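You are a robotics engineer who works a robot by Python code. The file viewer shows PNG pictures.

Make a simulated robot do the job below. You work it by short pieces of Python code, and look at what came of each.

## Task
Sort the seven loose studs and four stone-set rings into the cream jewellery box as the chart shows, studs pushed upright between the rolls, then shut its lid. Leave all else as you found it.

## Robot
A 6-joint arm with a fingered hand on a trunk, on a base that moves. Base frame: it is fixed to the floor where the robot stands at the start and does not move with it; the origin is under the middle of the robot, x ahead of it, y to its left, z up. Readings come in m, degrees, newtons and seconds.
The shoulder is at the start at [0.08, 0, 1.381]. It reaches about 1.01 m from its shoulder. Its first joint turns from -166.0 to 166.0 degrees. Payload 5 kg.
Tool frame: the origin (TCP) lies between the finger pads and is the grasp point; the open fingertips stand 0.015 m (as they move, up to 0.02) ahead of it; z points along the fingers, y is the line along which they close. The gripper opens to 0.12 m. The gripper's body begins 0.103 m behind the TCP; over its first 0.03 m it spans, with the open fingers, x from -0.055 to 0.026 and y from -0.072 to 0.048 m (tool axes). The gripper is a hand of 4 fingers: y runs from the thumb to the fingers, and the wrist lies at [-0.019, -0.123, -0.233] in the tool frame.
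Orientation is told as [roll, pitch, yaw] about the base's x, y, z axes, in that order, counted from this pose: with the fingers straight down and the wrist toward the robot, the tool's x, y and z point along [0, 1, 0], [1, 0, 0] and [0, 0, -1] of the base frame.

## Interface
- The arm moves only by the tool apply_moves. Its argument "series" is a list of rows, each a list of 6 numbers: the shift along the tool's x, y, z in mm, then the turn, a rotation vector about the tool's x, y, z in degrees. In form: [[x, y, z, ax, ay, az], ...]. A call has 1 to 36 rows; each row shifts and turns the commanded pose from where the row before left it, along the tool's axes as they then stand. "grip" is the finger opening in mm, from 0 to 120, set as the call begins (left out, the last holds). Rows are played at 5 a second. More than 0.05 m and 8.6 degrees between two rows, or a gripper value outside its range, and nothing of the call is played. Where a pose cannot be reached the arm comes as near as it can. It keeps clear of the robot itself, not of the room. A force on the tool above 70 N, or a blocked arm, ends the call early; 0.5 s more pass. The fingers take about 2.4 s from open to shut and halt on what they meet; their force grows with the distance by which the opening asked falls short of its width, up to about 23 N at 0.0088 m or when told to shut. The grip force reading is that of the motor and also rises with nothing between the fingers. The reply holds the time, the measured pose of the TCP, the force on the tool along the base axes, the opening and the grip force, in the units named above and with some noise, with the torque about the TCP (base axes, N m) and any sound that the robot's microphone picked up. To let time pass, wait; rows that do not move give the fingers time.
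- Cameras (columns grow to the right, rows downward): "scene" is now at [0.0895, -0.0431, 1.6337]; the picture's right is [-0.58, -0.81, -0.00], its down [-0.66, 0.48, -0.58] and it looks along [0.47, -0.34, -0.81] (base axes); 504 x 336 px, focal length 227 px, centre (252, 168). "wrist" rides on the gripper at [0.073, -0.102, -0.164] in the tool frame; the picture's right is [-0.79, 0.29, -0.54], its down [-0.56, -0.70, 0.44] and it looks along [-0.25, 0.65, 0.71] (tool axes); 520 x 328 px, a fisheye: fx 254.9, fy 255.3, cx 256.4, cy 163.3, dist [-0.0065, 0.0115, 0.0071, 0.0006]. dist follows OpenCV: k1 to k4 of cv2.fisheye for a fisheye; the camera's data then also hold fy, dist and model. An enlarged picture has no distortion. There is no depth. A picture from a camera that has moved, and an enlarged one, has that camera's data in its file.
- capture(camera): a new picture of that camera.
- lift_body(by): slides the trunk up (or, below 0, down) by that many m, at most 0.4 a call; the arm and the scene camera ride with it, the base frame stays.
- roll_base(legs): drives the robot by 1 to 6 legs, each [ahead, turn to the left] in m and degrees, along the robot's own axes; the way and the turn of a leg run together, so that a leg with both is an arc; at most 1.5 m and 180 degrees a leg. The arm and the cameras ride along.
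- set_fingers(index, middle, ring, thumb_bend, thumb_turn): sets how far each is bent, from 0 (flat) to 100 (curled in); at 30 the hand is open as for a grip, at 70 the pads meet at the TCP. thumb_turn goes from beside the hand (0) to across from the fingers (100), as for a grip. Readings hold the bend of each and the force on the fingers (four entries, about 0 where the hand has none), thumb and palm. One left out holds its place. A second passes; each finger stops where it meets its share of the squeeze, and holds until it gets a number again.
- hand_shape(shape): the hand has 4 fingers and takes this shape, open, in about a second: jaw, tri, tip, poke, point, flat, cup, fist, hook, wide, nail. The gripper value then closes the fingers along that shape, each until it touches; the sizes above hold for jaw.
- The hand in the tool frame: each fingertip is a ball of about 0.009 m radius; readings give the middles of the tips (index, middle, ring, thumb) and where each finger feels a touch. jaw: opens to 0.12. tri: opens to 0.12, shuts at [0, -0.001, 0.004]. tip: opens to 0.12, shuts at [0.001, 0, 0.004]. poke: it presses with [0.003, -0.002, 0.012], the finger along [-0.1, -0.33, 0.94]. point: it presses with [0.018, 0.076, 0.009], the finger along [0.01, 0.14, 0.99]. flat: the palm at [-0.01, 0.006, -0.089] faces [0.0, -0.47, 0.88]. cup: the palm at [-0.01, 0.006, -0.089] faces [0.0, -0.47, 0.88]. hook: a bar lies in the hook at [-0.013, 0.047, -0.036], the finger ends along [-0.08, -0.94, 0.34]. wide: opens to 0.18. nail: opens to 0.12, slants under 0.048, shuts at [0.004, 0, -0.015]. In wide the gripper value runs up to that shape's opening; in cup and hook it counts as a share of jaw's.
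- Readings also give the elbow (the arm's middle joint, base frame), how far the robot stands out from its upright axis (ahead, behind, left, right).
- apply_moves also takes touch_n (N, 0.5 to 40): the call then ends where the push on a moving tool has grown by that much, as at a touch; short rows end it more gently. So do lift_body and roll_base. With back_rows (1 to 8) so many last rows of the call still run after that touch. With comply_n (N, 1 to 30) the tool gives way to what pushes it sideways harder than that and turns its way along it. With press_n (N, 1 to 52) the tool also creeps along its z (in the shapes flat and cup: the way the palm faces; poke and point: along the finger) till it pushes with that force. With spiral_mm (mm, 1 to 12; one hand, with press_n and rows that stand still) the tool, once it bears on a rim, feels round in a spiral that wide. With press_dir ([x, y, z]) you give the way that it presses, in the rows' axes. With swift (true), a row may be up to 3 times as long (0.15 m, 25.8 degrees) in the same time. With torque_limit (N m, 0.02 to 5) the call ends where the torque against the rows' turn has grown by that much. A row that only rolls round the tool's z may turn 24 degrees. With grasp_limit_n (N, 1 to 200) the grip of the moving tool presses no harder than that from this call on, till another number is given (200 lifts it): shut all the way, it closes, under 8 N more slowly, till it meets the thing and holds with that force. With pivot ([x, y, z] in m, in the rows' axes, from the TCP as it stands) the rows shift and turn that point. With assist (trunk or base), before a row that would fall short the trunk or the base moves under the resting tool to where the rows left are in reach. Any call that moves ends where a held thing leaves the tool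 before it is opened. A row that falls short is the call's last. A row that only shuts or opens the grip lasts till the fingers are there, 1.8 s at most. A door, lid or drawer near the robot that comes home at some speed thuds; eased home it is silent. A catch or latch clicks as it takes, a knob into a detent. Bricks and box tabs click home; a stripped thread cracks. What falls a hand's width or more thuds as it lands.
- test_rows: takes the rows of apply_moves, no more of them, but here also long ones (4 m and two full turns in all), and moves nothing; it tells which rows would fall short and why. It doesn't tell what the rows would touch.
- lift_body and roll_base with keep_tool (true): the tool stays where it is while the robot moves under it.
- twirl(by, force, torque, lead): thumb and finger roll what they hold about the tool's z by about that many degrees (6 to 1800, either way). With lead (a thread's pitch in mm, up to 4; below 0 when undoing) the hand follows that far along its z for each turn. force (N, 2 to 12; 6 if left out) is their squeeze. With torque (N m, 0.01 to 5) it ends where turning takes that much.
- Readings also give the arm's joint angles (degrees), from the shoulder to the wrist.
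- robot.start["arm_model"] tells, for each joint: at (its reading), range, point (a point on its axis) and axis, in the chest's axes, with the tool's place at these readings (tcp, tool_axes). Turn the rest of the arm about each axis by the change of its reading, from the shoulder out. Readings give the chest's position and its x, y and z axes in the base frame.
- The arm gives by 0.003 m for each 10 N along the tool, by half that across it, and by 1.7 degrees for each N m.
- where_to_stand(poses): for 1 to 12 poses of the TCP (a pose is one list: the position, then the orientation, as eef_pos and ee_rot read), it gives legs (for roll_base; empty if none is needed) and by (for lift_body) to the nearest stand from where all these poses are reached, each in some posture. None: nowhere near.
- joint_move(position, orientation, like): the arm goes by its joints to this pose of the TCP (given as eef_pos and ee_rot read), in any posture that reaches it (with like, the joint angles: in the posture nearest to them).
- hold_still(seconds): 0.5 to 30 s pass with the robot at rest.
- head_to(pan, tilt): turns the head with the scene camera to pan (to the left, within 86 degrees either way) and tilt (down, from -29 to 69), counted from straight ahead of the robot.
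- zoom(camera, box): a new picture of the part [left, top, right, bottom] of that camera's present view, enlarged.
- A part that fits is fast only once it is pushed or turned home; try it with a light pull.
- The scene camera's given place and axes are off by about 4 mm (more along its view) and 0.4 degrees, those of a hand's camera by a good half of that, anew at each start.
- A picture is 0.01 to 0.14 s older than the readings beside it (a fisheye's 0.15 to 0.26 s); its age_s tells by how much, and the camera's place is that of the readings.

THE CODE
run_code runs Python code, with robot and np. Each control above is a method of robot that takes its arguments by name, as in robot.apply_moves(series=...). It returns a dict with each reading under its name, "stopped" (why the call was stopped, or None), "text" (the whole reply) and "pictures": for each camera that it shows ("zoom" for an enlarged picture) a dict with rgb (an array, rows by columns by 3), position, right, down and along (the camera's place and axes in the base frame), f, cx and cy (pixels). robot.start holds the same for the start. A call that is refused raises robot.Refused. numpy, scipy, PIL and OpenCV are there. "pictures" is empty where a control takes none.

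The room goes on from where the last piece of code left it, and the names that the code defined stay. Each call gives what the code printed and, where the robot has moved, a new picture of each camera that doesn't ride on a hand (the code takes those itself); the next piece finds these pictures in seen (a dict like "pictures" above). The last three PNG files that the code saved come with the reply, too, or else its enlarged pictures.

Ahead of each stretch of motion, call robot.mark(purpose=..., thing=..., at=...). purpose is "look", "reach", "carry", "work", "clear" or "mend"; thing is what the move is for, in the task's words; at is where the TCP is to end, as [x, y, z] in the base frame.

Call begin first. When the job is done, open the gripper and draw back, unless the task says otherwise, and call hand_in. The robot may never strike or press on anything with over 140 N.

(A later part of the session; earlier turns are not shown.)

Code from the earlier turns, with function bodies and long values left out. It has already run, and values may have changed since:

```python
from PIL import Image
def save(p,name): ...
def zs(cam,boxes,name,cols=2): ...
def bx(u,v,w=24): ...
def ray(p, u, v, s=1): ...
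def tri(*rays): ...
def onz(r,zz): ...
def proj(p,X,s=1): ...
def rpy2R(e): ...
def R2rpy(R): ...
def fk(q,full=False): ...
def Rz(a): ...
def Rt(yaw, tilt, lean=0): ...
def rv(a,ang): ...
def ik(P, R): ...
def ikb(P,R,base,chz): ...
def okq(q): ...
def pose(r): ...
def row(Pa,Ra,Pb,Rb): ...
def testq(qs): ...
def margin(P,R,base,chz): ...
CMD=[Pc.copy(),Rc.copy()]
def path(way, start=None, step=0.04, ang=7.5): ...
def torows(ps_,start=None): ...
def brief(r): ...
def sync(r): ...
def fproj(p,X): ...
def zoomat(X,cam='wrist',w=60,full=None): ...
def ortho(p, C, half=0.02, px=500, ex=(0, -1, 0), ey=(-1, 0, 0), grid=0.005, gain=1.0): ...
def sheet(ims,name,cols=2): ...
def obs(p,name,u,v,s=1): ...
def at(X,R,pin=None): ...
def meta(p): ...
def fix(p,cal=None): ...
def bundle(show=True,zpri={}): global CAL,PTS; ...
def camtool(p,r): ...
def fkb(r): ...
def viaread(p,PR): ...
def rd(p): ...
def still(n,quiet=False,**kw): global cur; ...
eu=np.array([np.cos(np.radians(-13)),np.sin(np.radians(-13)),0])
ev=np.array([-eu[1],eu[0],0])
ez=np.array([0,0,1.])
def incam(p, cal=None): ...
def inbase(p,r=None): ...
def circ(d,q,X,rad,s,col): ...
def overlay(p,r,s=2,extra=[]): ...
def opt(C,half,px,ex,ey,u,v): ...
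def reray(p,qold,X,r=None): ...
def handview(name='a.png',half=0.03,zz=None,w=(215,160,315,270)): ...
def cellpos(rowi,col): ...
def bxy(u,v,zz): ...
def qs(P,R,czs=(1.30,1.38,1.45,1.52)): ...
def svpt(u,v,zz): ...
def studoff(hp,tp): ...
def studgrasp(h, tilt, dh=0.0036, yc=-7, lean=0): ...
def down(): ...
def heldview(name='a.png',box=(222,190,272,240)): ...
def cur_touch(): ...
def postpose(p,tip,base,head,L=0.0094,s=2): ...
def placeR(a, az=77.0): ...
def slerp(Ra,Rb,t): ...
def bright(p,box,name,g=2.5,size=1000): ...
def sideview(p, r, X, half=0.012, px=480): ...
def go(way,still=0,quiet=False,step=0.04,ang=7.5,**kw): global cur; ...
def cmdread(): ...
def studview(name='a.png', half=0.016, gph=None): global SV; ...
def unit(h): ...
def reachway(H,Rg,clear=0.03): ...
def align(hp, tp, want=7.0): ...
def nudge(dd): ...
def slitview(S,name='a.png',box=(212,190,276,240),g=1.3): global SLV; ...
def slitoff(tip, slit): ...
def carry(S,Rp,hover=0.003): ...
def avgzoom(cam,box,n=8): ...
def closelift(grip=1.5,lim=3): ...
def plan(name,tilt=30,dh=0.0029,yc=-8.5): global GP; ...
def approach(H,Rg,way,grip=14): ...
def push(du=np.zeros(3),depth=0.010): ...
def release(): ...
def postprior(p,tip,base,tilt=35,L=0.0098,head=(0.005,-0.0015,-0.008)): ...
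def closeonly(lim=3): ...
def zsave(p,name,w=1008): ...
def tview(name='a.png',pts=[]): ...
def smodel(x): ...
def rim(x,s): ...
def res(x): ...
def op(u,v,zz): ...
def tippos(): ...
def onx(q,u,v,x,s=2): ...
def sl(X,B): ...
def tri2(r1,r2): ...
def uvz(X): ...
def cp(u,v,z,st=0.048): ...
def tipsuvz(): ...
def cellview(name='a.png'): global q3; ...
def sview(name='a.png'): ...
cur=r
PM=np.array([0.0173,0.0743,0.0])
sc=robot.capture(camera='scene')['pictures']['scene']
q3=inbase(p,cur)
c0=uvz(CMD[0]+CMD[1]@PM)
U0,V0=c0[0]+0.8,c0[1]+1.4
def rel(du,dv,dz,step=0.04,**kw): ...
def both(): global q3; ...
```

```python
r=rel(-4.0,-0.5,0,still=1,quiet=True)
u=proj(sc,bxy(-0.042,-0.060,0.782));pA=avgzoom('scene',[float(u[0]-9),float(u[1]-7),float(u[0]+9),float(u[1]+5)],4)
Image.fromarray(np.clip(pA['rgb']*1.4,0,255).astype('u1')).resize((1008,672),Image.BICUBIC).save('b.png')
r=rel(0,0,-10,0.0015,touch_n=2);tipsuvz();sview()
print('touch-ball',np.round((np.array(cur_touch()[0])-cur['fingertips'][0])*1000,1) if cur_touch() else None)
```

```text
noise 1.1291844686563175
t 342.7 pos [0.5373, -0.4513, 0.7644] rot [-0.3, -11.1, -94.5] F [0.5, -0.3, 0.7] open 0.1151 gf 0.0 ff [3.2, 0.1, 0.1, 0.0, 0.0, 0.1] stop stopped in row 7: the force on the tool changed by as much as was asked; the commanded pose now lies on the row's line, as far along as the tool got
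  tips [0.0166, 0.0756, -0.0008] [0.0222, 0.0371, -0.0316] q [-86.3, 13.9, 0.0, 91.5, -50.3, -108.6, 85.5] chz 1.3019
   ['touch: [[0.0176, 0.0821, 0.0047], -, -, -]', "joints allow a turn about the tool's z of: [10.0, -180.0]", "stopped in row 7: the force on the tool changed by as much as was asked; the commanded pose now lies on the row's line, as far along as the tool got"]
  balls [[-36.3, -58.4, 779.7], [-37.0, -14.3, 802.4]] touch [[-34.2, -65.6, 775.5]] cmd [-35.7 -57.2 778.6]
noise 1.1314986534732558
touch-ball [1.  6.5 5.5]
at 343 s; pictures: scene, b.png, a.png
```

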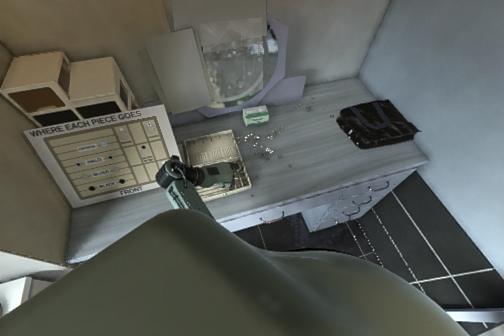

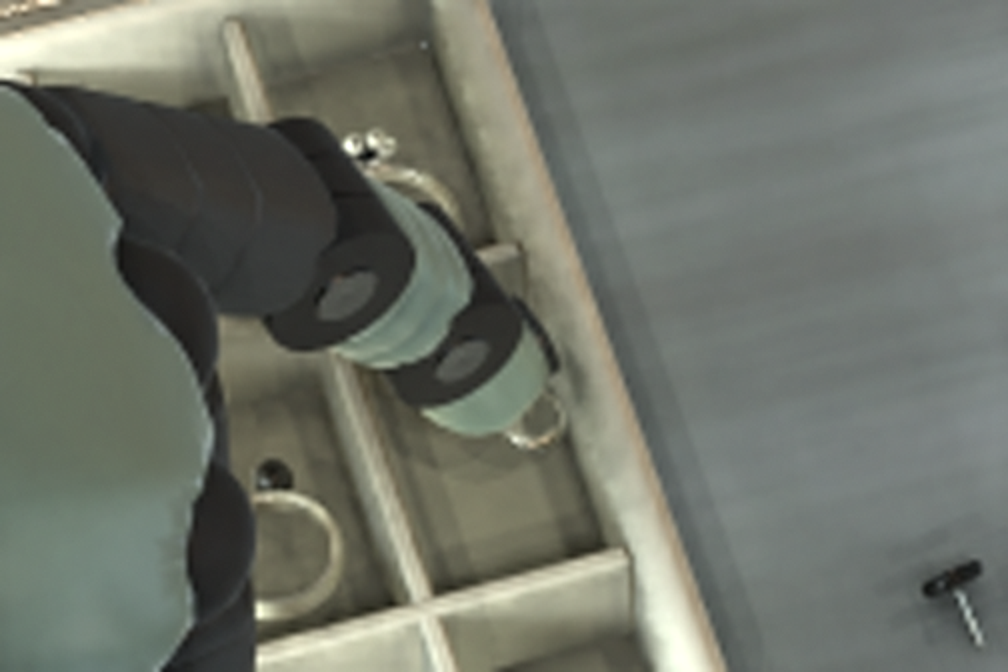

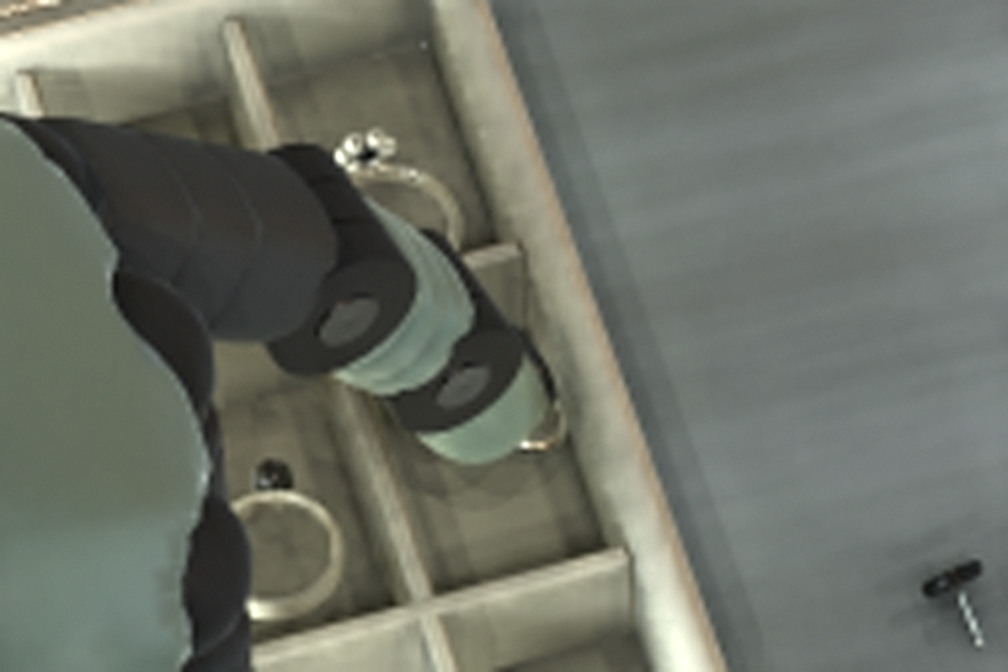

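```python
PK=np.array([0.0182,0.0821,0.0047]);K0=CMD[0]+CMD[1]@PK;Rs=CMD[1].copy()
tab=np.array([(0,0,0),(7,-0.2,0.6),(15,-0.6,1.2),(23,-1.2,1.8),(31,-2.0,2.6),(39,-3.0,3.6),(47,-4.2,4.8),(55,-5.6,6.0),(63,-7.2,7.0),(69,-8,7.4)])
way=[]
for a in np.linspace(0,69,15)[1:]:
    du,dv=np.interp(a,tab[:,0],tab[:,1]),np.interp(a,tab[:,0],tab[:,2])
    way.append(at(K0+(du*eu+dv*ev-0.6*ez)*1e-3,Rz(a)@Rs,PK))
print(robot.test_rows(series=torows(path(way)))['text'][:40])
r=go(way,still=1);tipsuvz();sview()
print('touch-ball',np.round((np.array(cur_touch()[0])-cur['fingertips'][0])*1000,1) if cur_touch() else None)
```

```text
every row is in reach
fingertips at the 
t 346.4 pos [0.4608, -0.5044, 0.7632] rot [0.1, -11.6, -25.7] F [-0.9, 1.6, 1.6] open 0.0001 gf 0.0 ff [4.8, 0.0, 0.0, 0.0, 0.1, 0.0] stop None
  tips [0.0166, 0.0756, -0.0008] [0.0222, 0.0371, -0.0316] q [-55.0, -15.1, 0.0, 123.2, -0.7, -59.6, 1.0] chz 1.3024
   ['touch: [[0.0159, 0.0822, 0.0049], -, -, -]', "joints allow a turn about the tool's z of: [90.0, -100.0]"]
  balls [[-50.5, -56.6, 779.2], [-92.1, -41.6, 801.7]] touch [[-43.2, -59.0, 775.0]] cmd [-50.7 -56.6 778.1]
noise 1.1296719650553593
touch-ball [-0.7  6.6  5.7]
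at 346 s; pictures: scene, a.png
```

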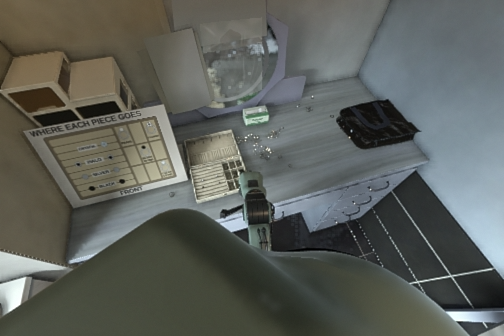

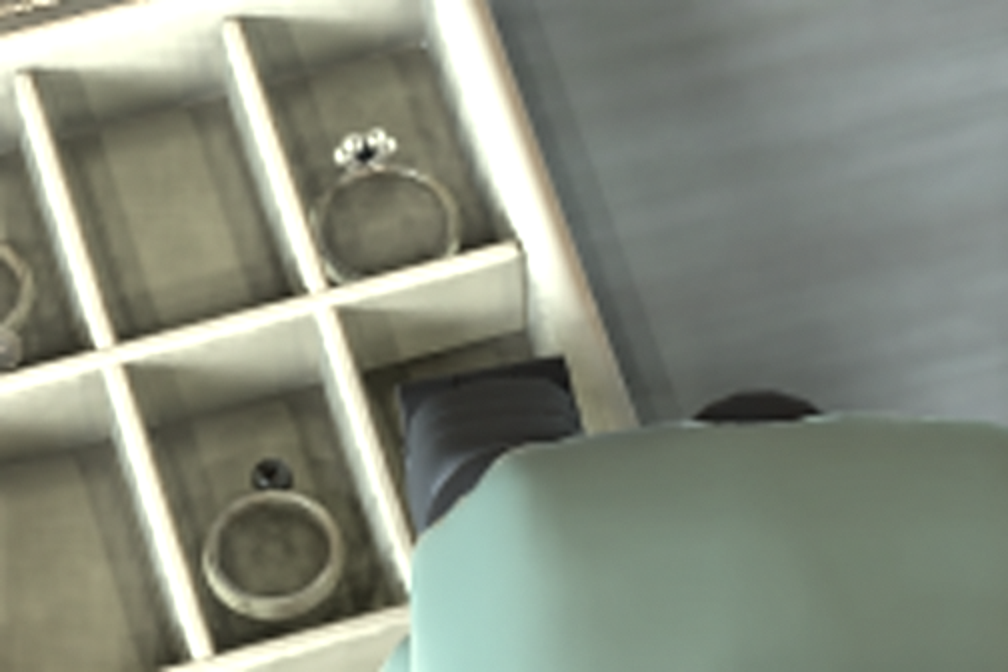

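```python
Rs=CMD[1].copy();c0=uvz(CMD[0]+CMD[1]@PM);print(c0)
def wp(u,v,z,a=0): return at(bxy(u*1e-3,v*1e-3,z*1e-3),Rz(a)@Rs,PM)+(0.05,)
u0,v0,z0=c0
way=[wp(u0-0.4,v0,z0-4),wp(u0-1.0,v0+0.2,z0-8),wp(u0-1.6,v0+0.4,z0-11),wp(u0-1.6,v0+0.4,z0-11),wp(u0,v0,788),wp(u0,v0-3,807),wp(u0-6,v0-42,806,-7.4),wp(-74,-135,795,-14.8),wp(-88,-163,783,-22.2),wp(-90,-166,775.5,-29.6)]
pp=path(way);rows=torows(pp);t=robot.test_rows(series=rows)['text'];print(len(rows),t[:200])
if t.startswith('every') and len(rows)<=11:
    r=go(way);tipsuvz()
    pf=robot.capture(camera='wrist')['pictures']['wrist'];Image.fromarray(pf['rgb']).resize((1040,656),Image.BICUBIC).save('b.png')
    u=proj(sc,bxy(-0.06,-0.11,0.77));p5=avgzoom('scene',[float(u[0]-30),float(u[1]-20),float(u[0]+30),float(u[1]+20)],2)
    Image.fromarray(np.clip(p5['rgb']*1.3,0,255).astype('u1')).resize((1008,672),Image.BICUBIC).save('a.png')
```

```text
[-50.7 -56.6 778.1]
10 every row is in reach
fingertips at the last pose, as now bent (base frame): [[0.472, -0.621, 0.774], [0.394, -0.56, 0.825], [0.374, -0.568, 0.831], [0.452, -0.582, 0.799]]
t 349.0 pos [0.418, -0.5709, 0.7597] rot [-0.2, -11.1, -55.2] F [-0.2, -1.1, -0.4] open 0.0001 gf 0.1 ff [0.1, 0.1, 0.0, 0.0, 0.0, 0.1] stop None
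  tips [0.0166, 0.0756, -0.0008] [0.0223, 0.0368, -0.0309] q [-56.6, -15.0, 0.0, 122.7, -25.5, -66.6, 33.3] chz 1.3024
   ["joints allow a turn about the tool's z of: [70.0, -120.0]"]
  balls [[-87.0, -168.4, 775.0], [-115.6, -134.7, 797.0]] touch [] cmd [ -88.9 -166.5  774.9]
noise 1.1312389507538163
at 349 s; pictures: scene, b.png, a.png
```

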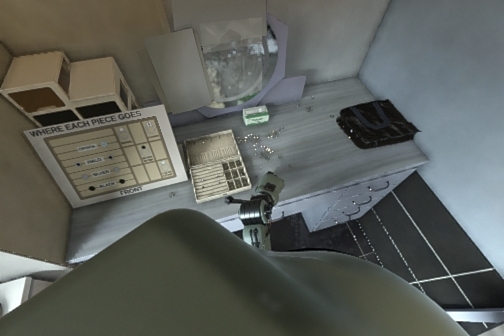

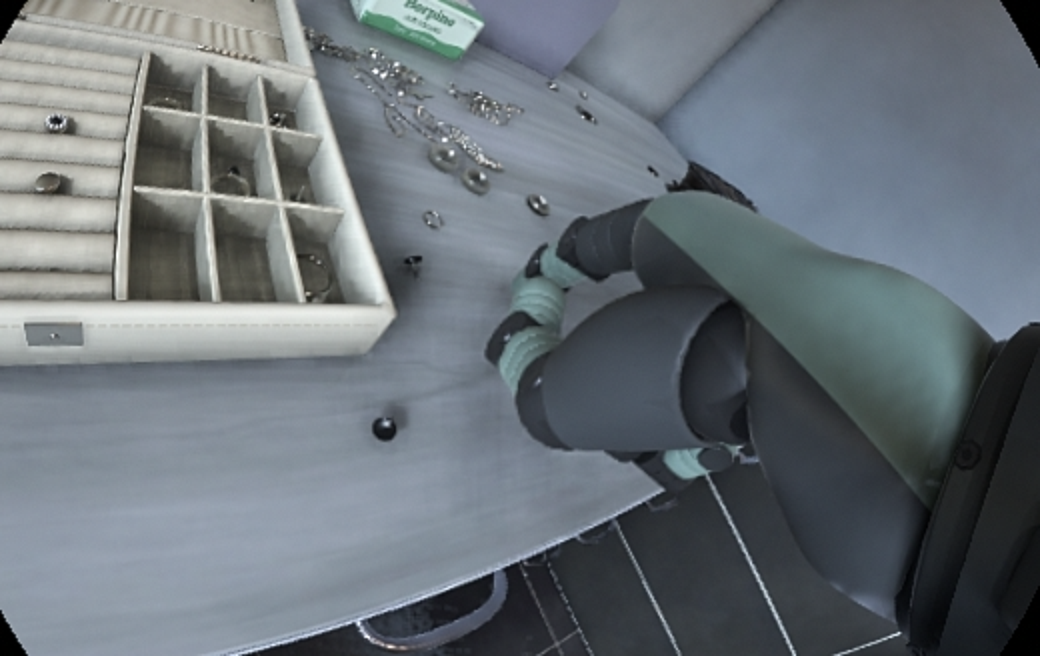

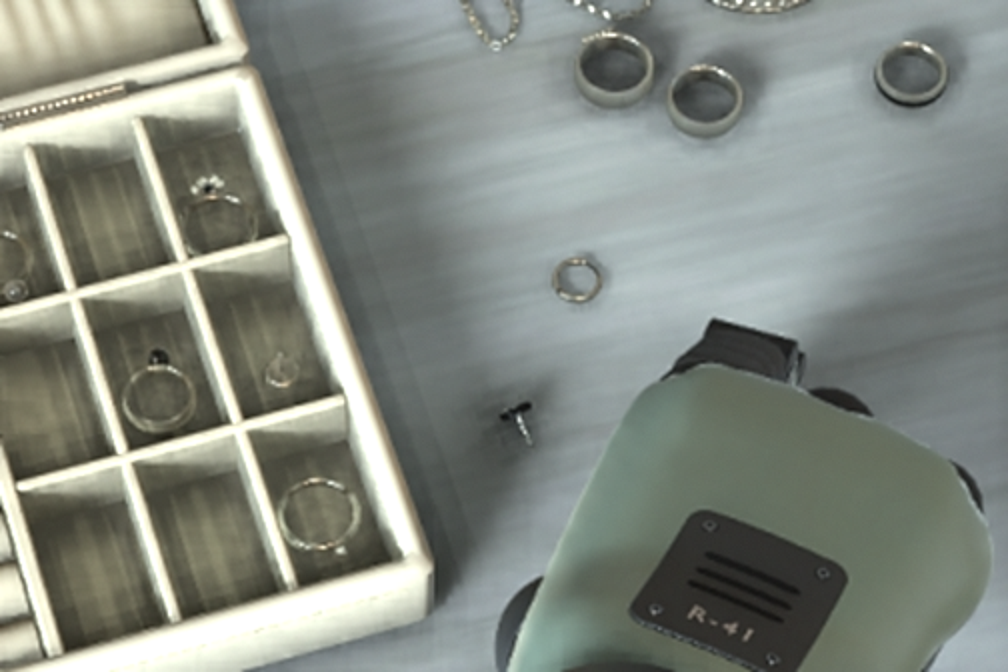

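```python
u=proj(sc,bxy(-0.044,-0.057,0.772))
p5=avgzoom('scene',[float(u[0]-9),float(u[1]-5),float(u[0]+9),float(u[1]+7)],10)
im2=ortho(p5,bxy(-0.048,-0.057,0.7645),0.03,720,ex=-ev,ey=-eu,grid=0.005,gain=1.3)
pa=avgzoom('wrist',[125,55,185,115],4);qa=inbase(pa,cur)
sheet([im2,ortho(dict(qa,rgb=pa['rgb']),bxy(-0.044,-0.057,0.782),0.03,720,ex=-ev,ey=-eu,grid=0.005,gain=1.3)],'a.png');print(uvz(qa['position']))
```

```text
noise 1.128170638515455
noise 1.7494352636140227
[-200.6   12.5  900.6]
at 349 s; pictures: a.png
```

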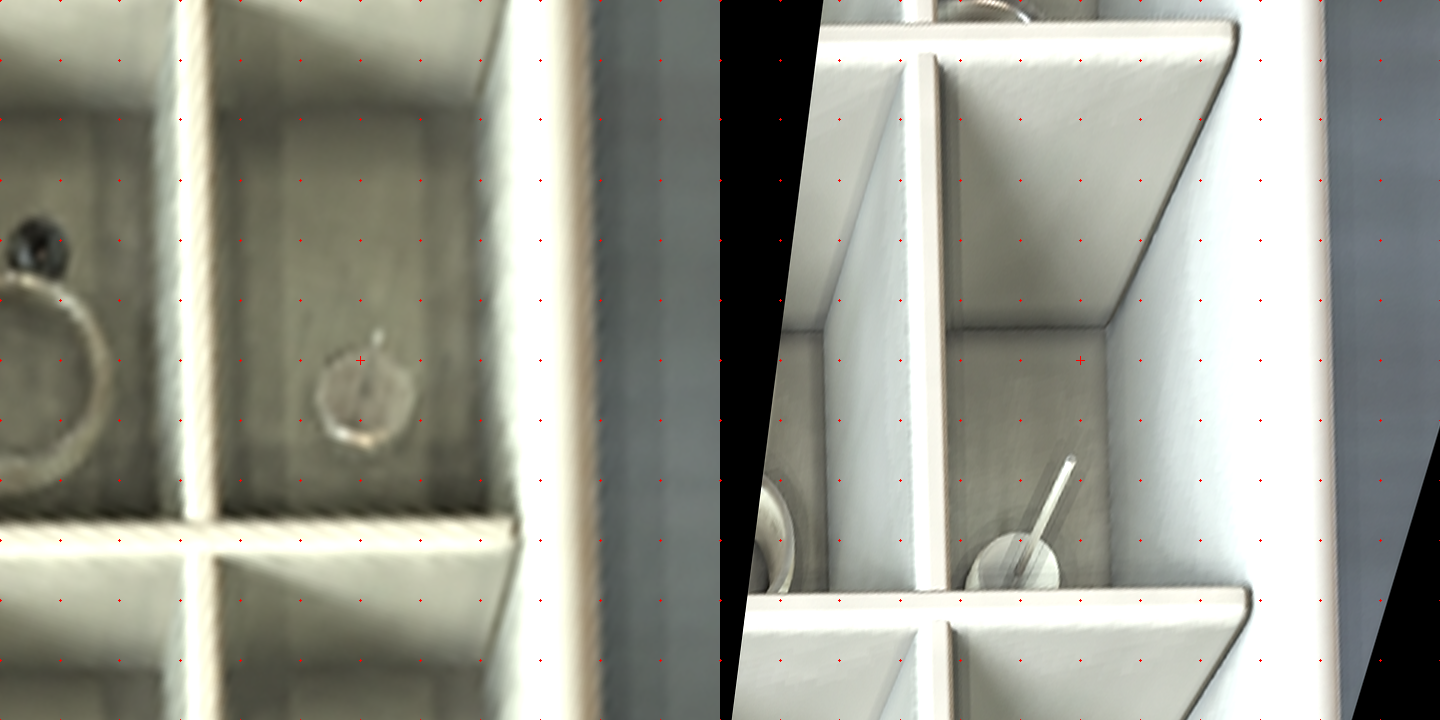

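```python
Rc=Rt(-26,0,-11)
robot.mark(purpose='mend',thing='crystal stud (fetch it out of the ring cell)',at=list(cp(-50.8,-58,779)[0]))
way=[at(bxy(-0.085,-0.150,0.800),slerp(CMD[1],Rc,0.25),PM),at(bxy(-0.056,-0.072,0.806),slerp(CMD[1],Rc,0.9),PM),cp(-50.8,-58,800),cp(-50.8,-58,792,0.005)]
r=go(way,still=2);tipsuvz()
def wv(box=(225,110,285,170),c=(-0.044,-0.057)):
    global q3
    p=avgzoom('wrist',list(box),3);q3=inbase(p,cmdread())
    sheet([overlay(dict(p,rgb=np.clip(p['rgb']*1.3,0,255).astype('u1')),cur,1).resize((720,720),Image.BICUBIC),ortho(dict(q3,rgb=p['rgb']),bxy(c[0],c[1],0.782),0.03,720,ex=-ev,ey=-eu,grid=0.005,gain=1.3)],'b.png');print(uvz(q3['position']))
wv((215,115,290,190))
```

```text
t 351.1 pos [0.4595, -0.5069, 0.7796] rot [0.2, -11.0, -26.1] F [0.0, 0.2, -0.5] open 0.0001 gf 0.0 ff [0.0, 0.0, 0.0, 0.1, 0.1, 0.0] stop None
  tips [0.0166, 0.0756, -0.0008] [0.0223, 0.0368, -0.0309] q [-54.6, -14.6, 0.0, 125.4, -0.6, -62.9, 1.0] chz 1.3024
   ['mean force: [-0.35, -0.16, -0.28]', "joints allow a turn about the tool's z of: [90.0, -100.0]"]
  balls [[-51.1, -59.9, 794.9], [-92.5, -44.5, 817.0]] touch [] cmd [-51.3 -58.4 792.7]
noise 4.327566601779403
[-237.7   42.5  920. ]
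at 351 s; pictures: scene, b.png
```

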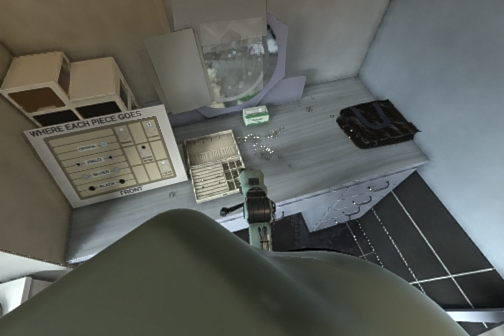

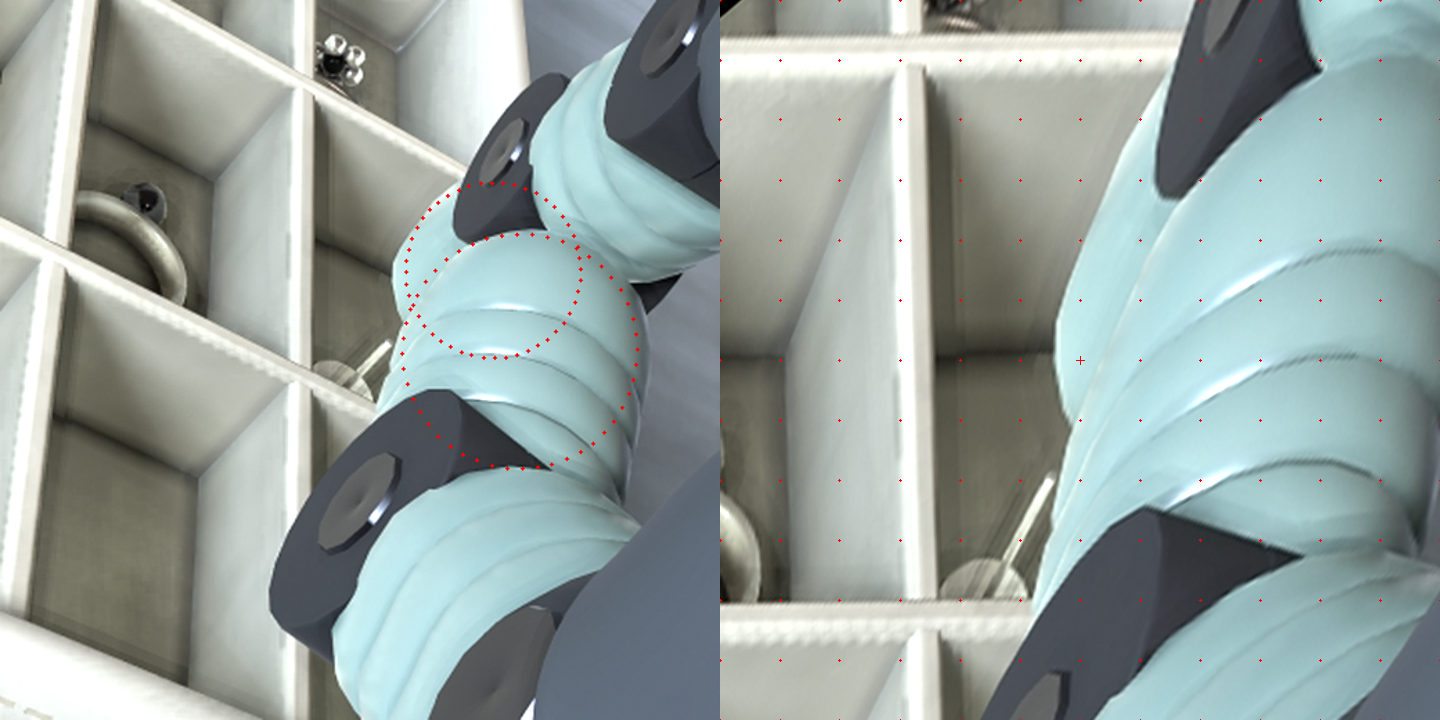

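```python
P0=CMD[0]-0.0007*eu
r=go([(P0-0.005*ez,CMD[1]),(P0-0.017*ez,CMD[1],0.0015)],touch_n=2);tipsuvz()
print('touch-ball',np.round((np.array(cur_touch()[0])-cur['fingertips'][0])*1000,1) if cur_touch() else None)
```

```text
t 353.5 pos [0.4603, -0.5067, 0.7636] rot [0.2, -11.1, -26.1] F [-0.5, -0.8, 1.2] open 0.1152 gf 0.1 ff [4.3, 0.0, 0.0, 0.0, 0.0, 0.1] stop stopped in row 9: the force on the tool changed by as much as was asked; the commanded pose now lies on the row's line, as far along as the tool got
  tips [0.0166, 0.0756, -0.0008] [0.0223, 0.0368, -0.0309] q [-54.5, -15.2, 0.0, 123.4, -0.6, -60.1, 1.0] chz 1.3024
   ['touch: [[0.0189, 0.0818, 0.005], -, -, -]', "joints allow a turn about the tool's z of: [90.0, -100.0]", "stopped in row 9: the force on the tool changed by as much as was asked; the commanded pose now lies on the row's line, as far along as the tool got"]
  balls [[-50.3, -59.5, 779.0], [-91.8, -44.1, 801.1]] touch [[-42.8, -58.9, 774.5]] cmd [-51.3 -58.6 778. ]
touch-ball [2.3 6.2 5.8]
at 353 s; pictures: scene
```

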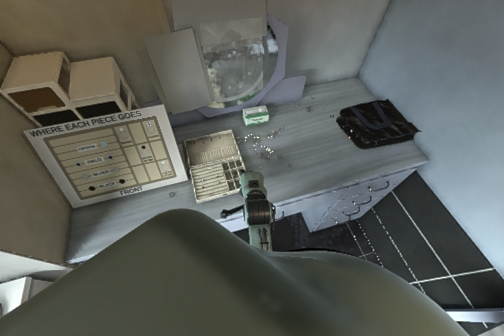

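```python
PM=np.array([0.0178,0.0750,-0.0003]);c0=uvz(CMD[0]+CMD[1]@PM);print(c0)
R0_=CMD[1].copy();Rc=Rt(-5,0,8)
u0,v0,z0=c0;uf=-63.7+9.4+0.3
way=[at(bxy(u0*1e-3,v0*1e-3,(z0+6.5)*1e-3),R0_,PM)+(0.004,),cp(uf+1.0,v0-0.8,z0+7.5),cp(uf,v0-1.0,z0+4)]
print(robot.test_rows(series=torows(path(way)))['text'][:40])
r=go(way,still=1,quiet=True);tipsuvz()
r=rel(0,0,-7,0.0012,touch_n=1.5);tipsuvz()
print('touch-ball',np.round((np.array(cur_touch()[0])-cur['fingertips'][0])*1000,1) if cur_touch() else None)
wv((215,115,290,190))
```

```text
[-50.6 -58.3 778.4]
every row is in reach
fingertips at the 
  balls [[-54.0, -59.3, 781.7], [-88.2, -58.4, 818.0]] touch [] cmd [-54.3 -58.8 781.9]
t 357.2 pos [0.4551, -0.5344, 0.7856] rot [0.2, 8.1, -4.9] F [0.3, 0.0, 1.2] open 0.1152 gf 0.1 ff [0.7, 0.1, 0.0, 0.0, 0.1, 0.0] stop stopped in row 6: the force on the tool changed by as much as was asked; the commanded pose now lies on the row's line, as far along as the tool got
  tips [0.0166, 0.0756, -0.0008] [0.0224, 0.037, -0.0319] q [-45.4, 2.1, 0.0, 117.9, 13.9, -94.2, -25.0] chz 1.3024
   ['touch: [[0.0137, 0.0841, 0.0073], -, -, -]', "joints allow a turn about the tool's z of: [90.0, -50.0]", "stopped in row 6: the force on the tool changed by as much as was asked; the commanded pose now lies on the row's line, as far along as the tool got"]
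  balls [[-53.2, -60.1, 775.8], [-87.5, -59.2, 812.0]] touch [[-45.6, -61.9, 766.6]] cmd [-54.  -59.  775.4]
touch-ball [-2.9  8.5  8.1]
noise 1.8951771402281443
[-212.5  -25.6  962.4]
at 357 s; pictures: scene, b.png
```

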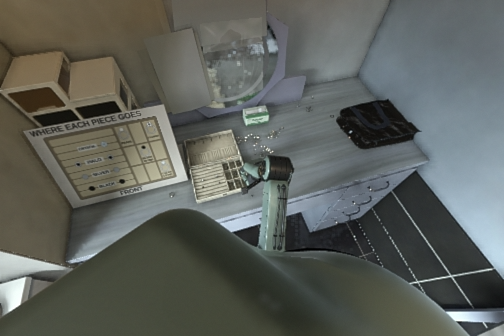

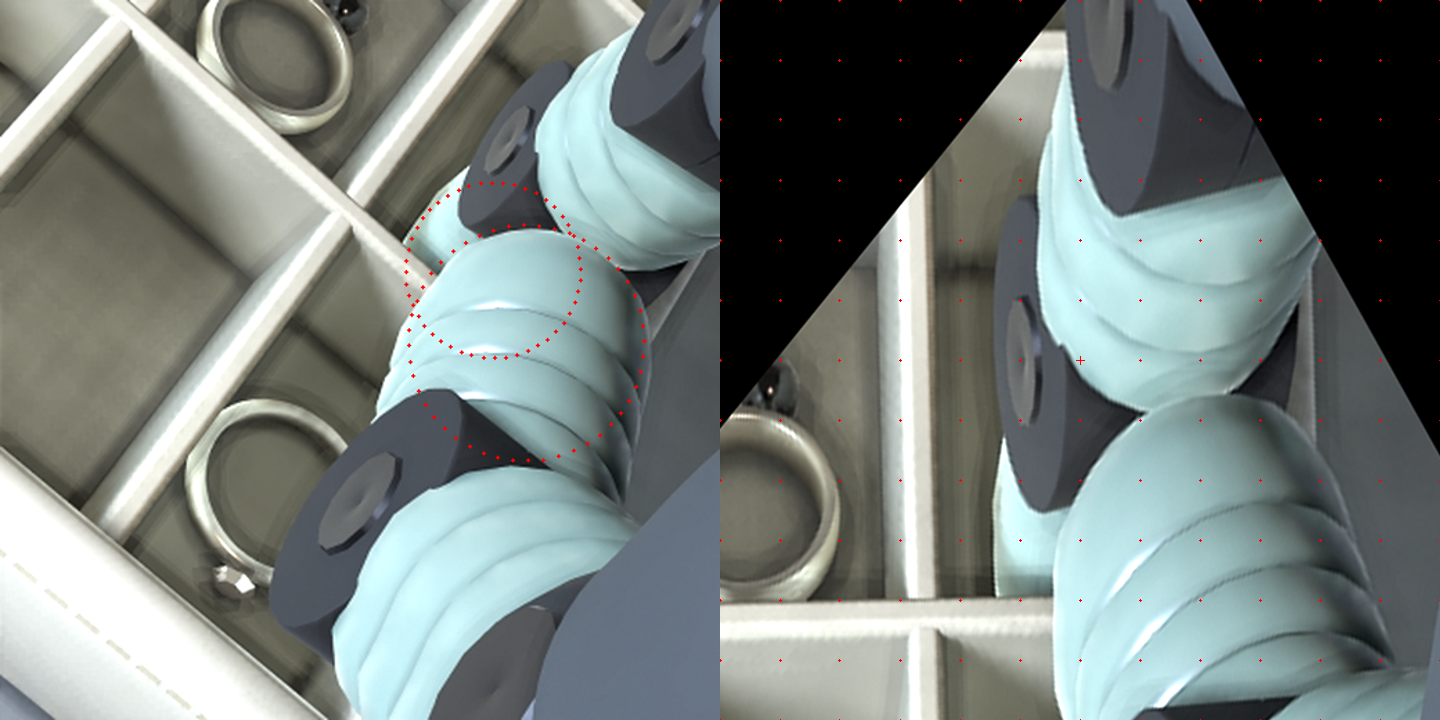

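```python
wv(); p5=sview(); tipsuvz()
```

```text
noise 1.204091648333219
[-212.5  -25.6  962.4]
noise 1.131381719707319
  balls [[-53.2, -60.1, 775.8], [-87.5, -59.2, 812.0]] touch [[-45.6, -61.9, 766.6]] cmd [-54.  -59.  775.4]
at 357 s; pictures: b.png, a.png
```

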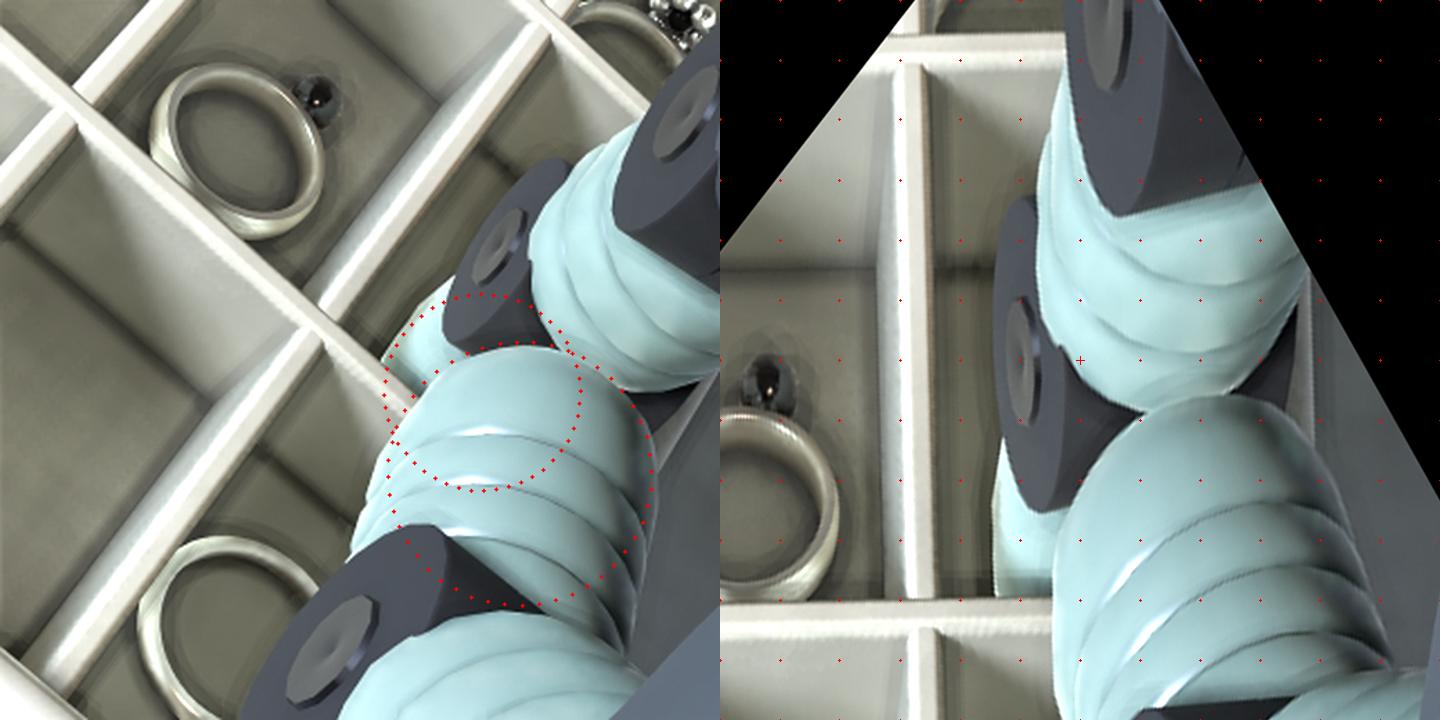

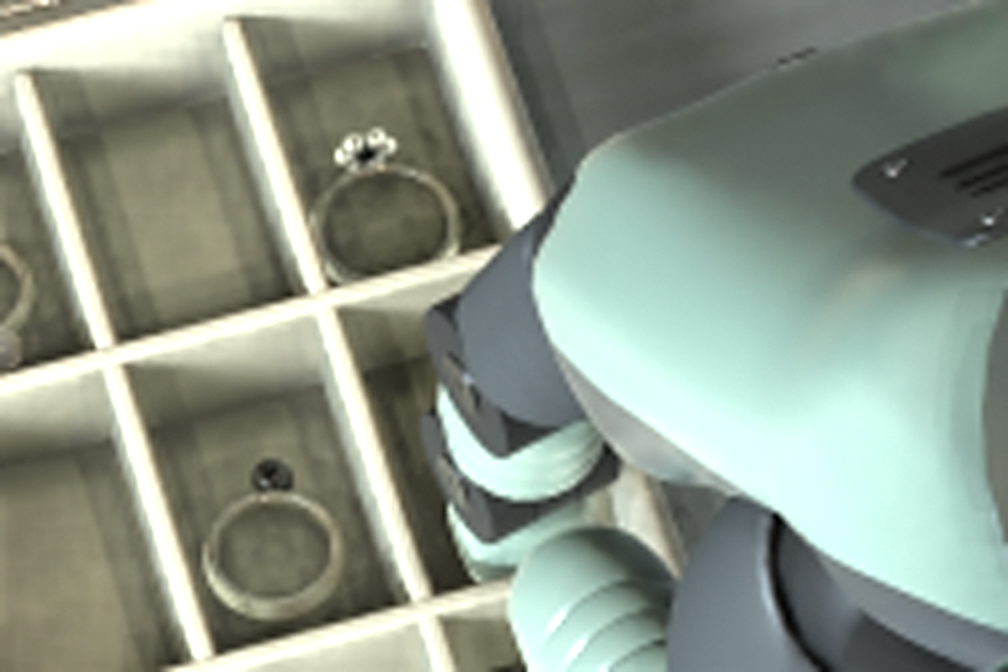

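```python
robot.mark(purpose='mend',thing='crystal stud',at=[float(x) for x in at(bxy(-0.050,-0.058,0.776),Rc,PM)[0]])
for k in range(2):
    r=rel(2,0.5,0.15,step=0.001,still=1,quiet=True,touch_n=2.5); print(r['ft_force'],r['finger forces'],r['stopped']); tipsuvz()
    if r['stopped']: break
```

```text
[-0.6, 0.0, 0.5] [0.2, 0.1, 0.0, 0.1, 0.1, 0.1] None
  balls [[-52.3, -58.9, 775.3], [-84.9, -58.0, 811.7]] touch [] cmd [-51.7 -58.2 775.4]
[0.7, 0.4, 0.2] [0.0, 0.0, 0.0, 0.0, 0.1, 0.0] None
  balls [[-50.5, -59.0, 775.2], [-83.6, -58.1, 812.9]] touch [] cmd [-49.9 -57.8 775.8]
at 360 s; pictures: scene
```

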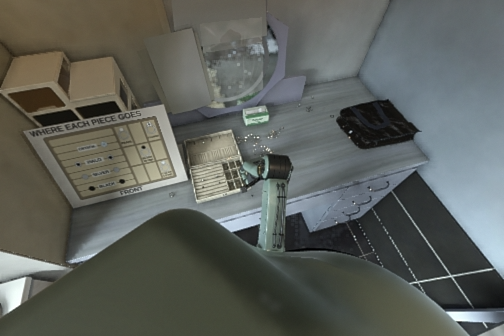

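```python
P0=CMD[0].copy();R_=CMD[1].copy()
r=go([(P0+(-2*eu+3*ez)*1e-3,R_,0.004),(P0+(-3*eu+20*ez)*1e-3,R_,0.01),(P0+(-3*eu+42*ez)*1e-3,R_,0.02)],still=1,quiet=True);tipsuvz()
wv((205,110,285,190)); p5=sview()
```

```text
balls [[-54.1, -58.3, 815.9], [-87.3, -57.4, 853.5]] touch [] cmd [-53.3 -57.6 817.4]
noise 1.2879280400324284
[-211.7  -24.  1004.5]
noise 1.1268129199316583
at 361 s; pictures: scene, b.png, a.png
```

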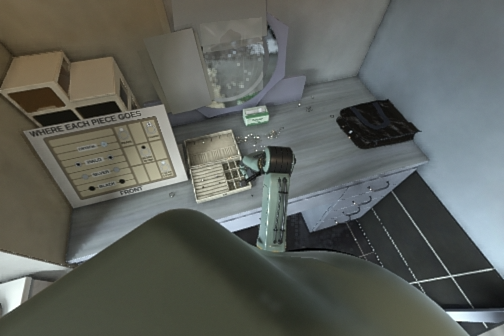

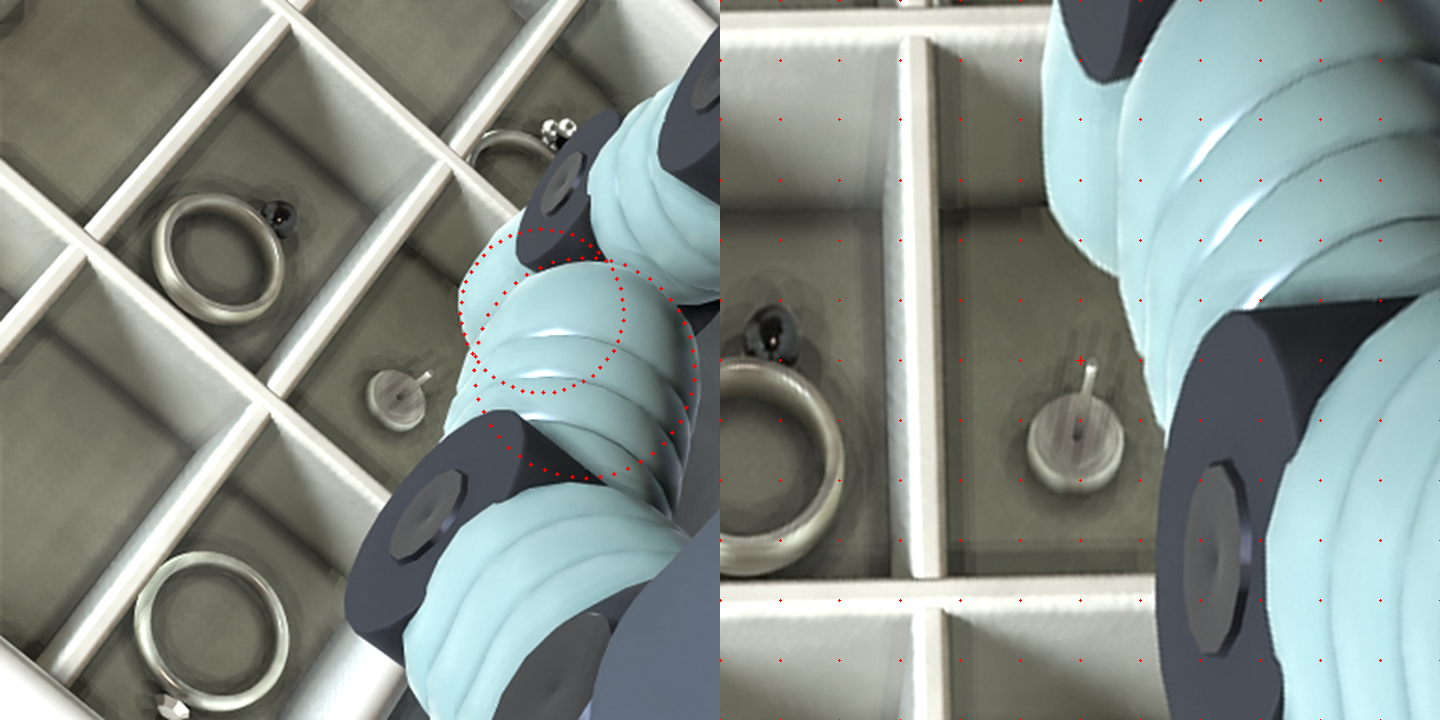

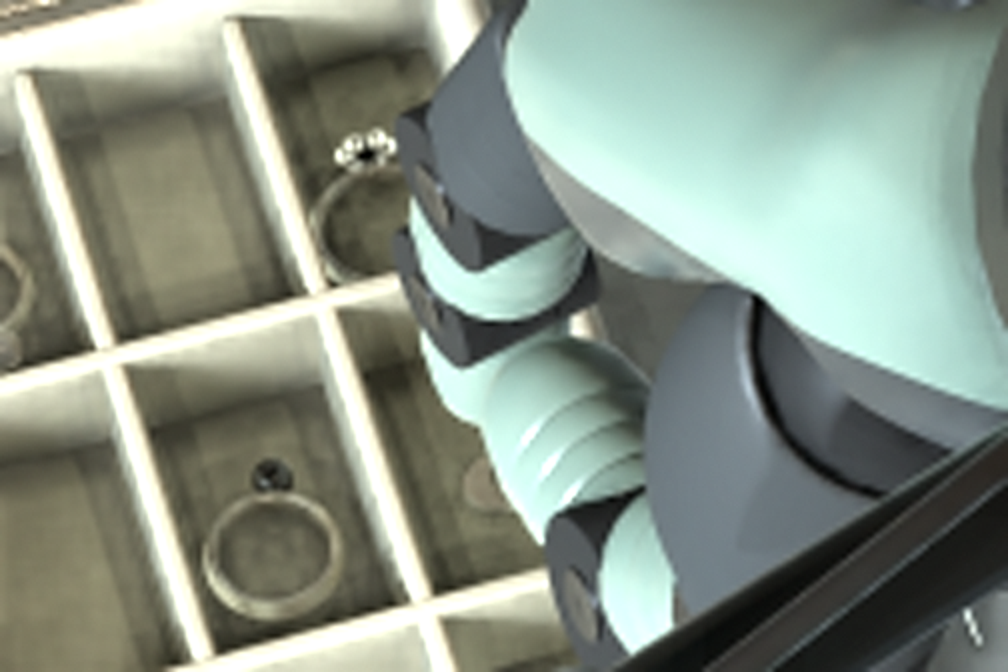

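```python
robot.mark(purpose='mend',thing='crystal stud',at=[float(x) for x in bxy(-0.040,-0.058,0.782)])
r=robot.hand_shape(shape='tip');cur=r;print(r['fingertips'],r['stopped'])
Rc=Rt(-18,0,-2);PM=np.array([0.001,-0.0004,0.0045])
print(qs(*cp(-40,-58,815)[:2],[1.302]))
r=go([cp(-40,-58,812,0.012)],still=6,grip=3,grasp_limit_n=200);tipsuvz()
cellview()
```

```text
[[0.0005, 0.0696, 0.0029], [-0.012, -0.0045, -0.0564], [-0.0327, -0.0085, -0.0668], [0.0004, -0.0644, 0.0043]] None
[[-55, 6, 116, -2, -131, -34]]
t 365.1 pos [0.5443, -0.5256, 0.8163] rot [-0.4, -1.7, -17.7] F [-0.8, 0.0, 0.2] open 0.0274 gf 0.0 ff [0.1, 0.1, 0.0, 0.0, 0.1, 0.2] stop None
  tips [0.0012, 0.0207, 0.0051] [-0.0004, -0.0256, 0.0039] q [-54.8, 5.7, 0.0, 115.7, 4.2, -82.8, -6.4] chz 1.3024
   ['mean force: [0.03, 0.06, 0.06]', "joints allow a turn about the tool's z of: [90.0, -90.0]"]
  balls [[-19.2, -59.0, 811.8], [-65.5, -56.8, 811.6]] touch [] cmd [-40.1 -57.8 811.9]
noise 16.828472924910226
[-140.5   24.9  976.5]
at 366 s; pictures: scene, a.png
```

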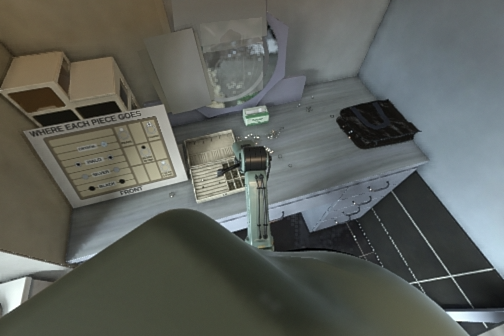

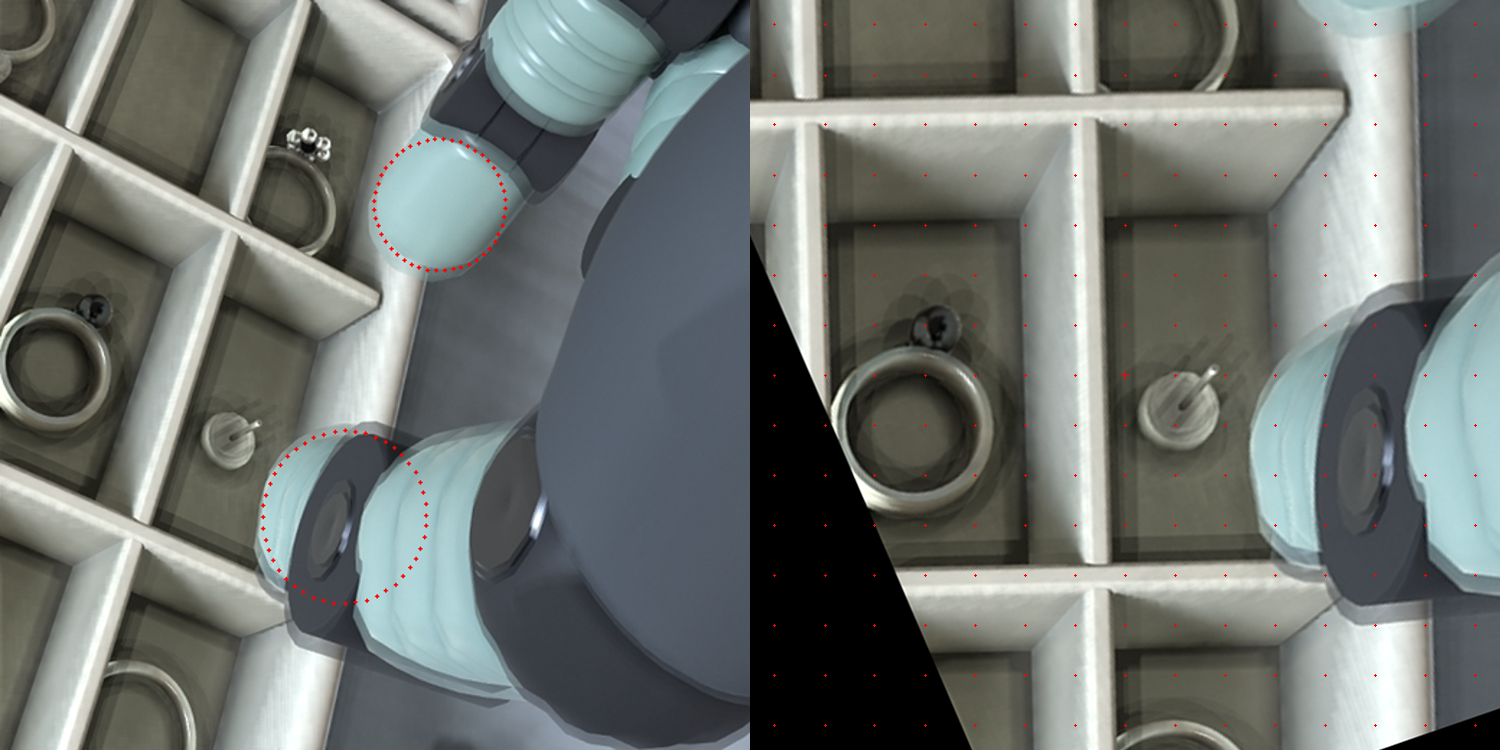

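```python
r=go([cp(-40,-58,798,0.004)],still=2,quiet=True);print(r['opening'],r['fingertips']);tipsuvz()
cellview()
```

```text
0.0023 [[0.0027, 0.0102, 0.0052], [-0.0123, -0.0036, -0.0563], [-0.0332, -0.0088, -0.0648], [0.0001, -0.0119, 0.0034]]
  balls [[-29.0, -58.9, 797.5], [-51.3, -59.5, 798.6]] touch [] cmd [-39.9 -58.7 798. ]
noise 3.573131447014718
[-140.1   22.3  962.8]
at 367 s; pictures: scene, a.png
```

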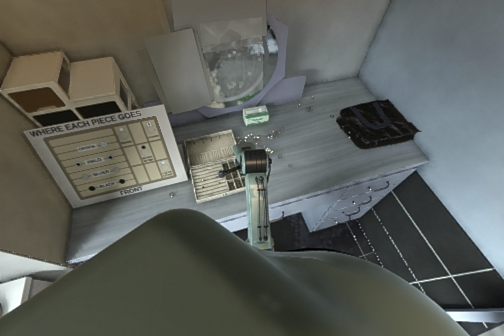

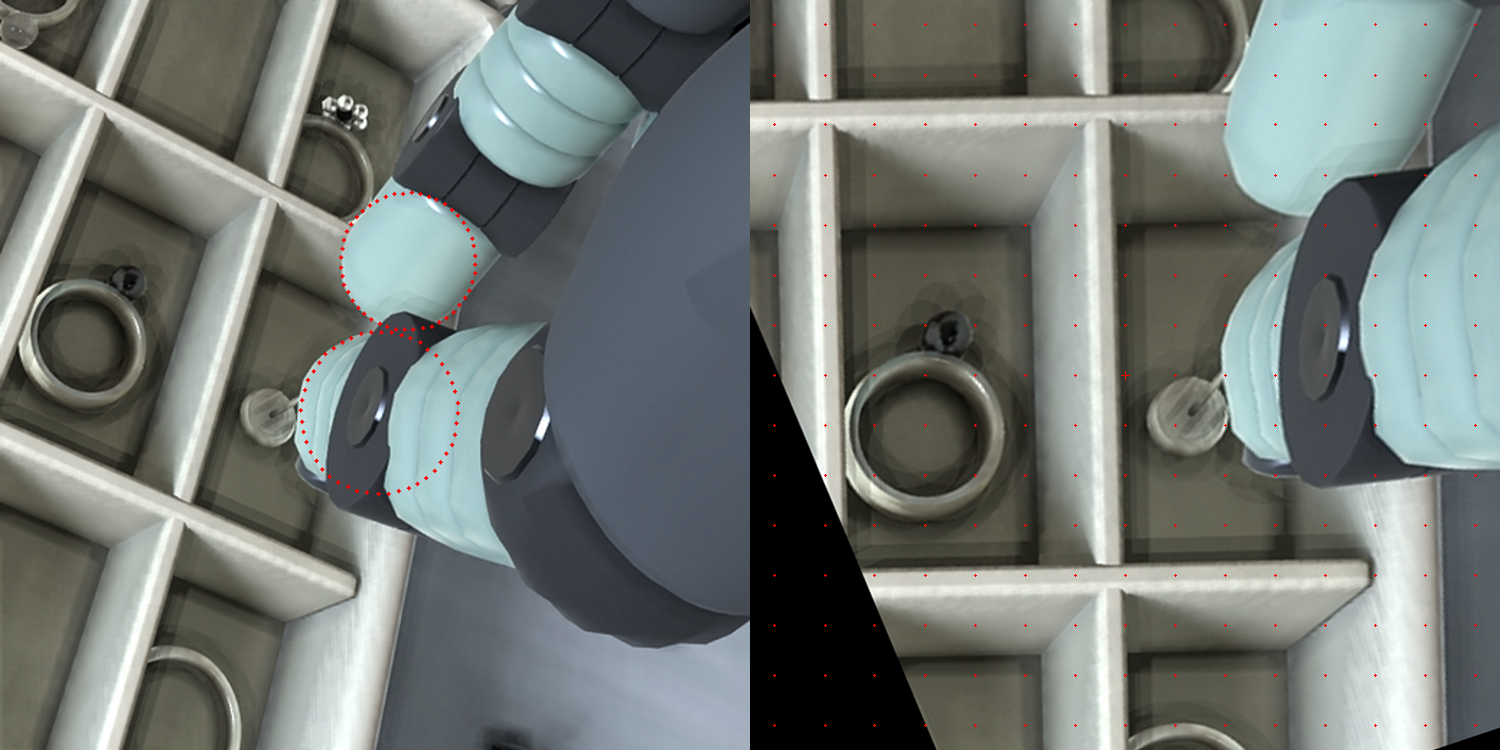

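```python
P0=CMD[0].copy();R_=CMD[1].copy()
r=go([(P0+(-2.3*eu+0.6*ev-4*ez)*1e-3,R_,0.004),(P0+(-2.3*eu+0.6*ev-12*ez)*1e-3,R_,0.003)],still=1,quiet=True,touch_n=3);print(r['opening'],r['fingertips'],r['ft_force'],r['finger forces'],r['stopped']);tipsuvz()
cellview()
```

```text
0.0023 [[0.0027, 0.0102, 0.0052], [-0.0123, -0.0036, -0.0563], [-0.0332, -0.0088, -0.0648], [0.0001, -0.0119, 0.0034]] [0.0, 0.1, 0.9] [0.0, 0.0, 0.1, 0.0, 0.1, 0.1] None
  balls [[-30.3, -58.1, 785.3], [-52.6, -58.7, 786.4]] touch [] cmd [-41.7 -58.4 785.8]
noise 3.1044205110457748
[-141.4   23.1  950.6]
at 368 s; pictures: scene, a.png
```

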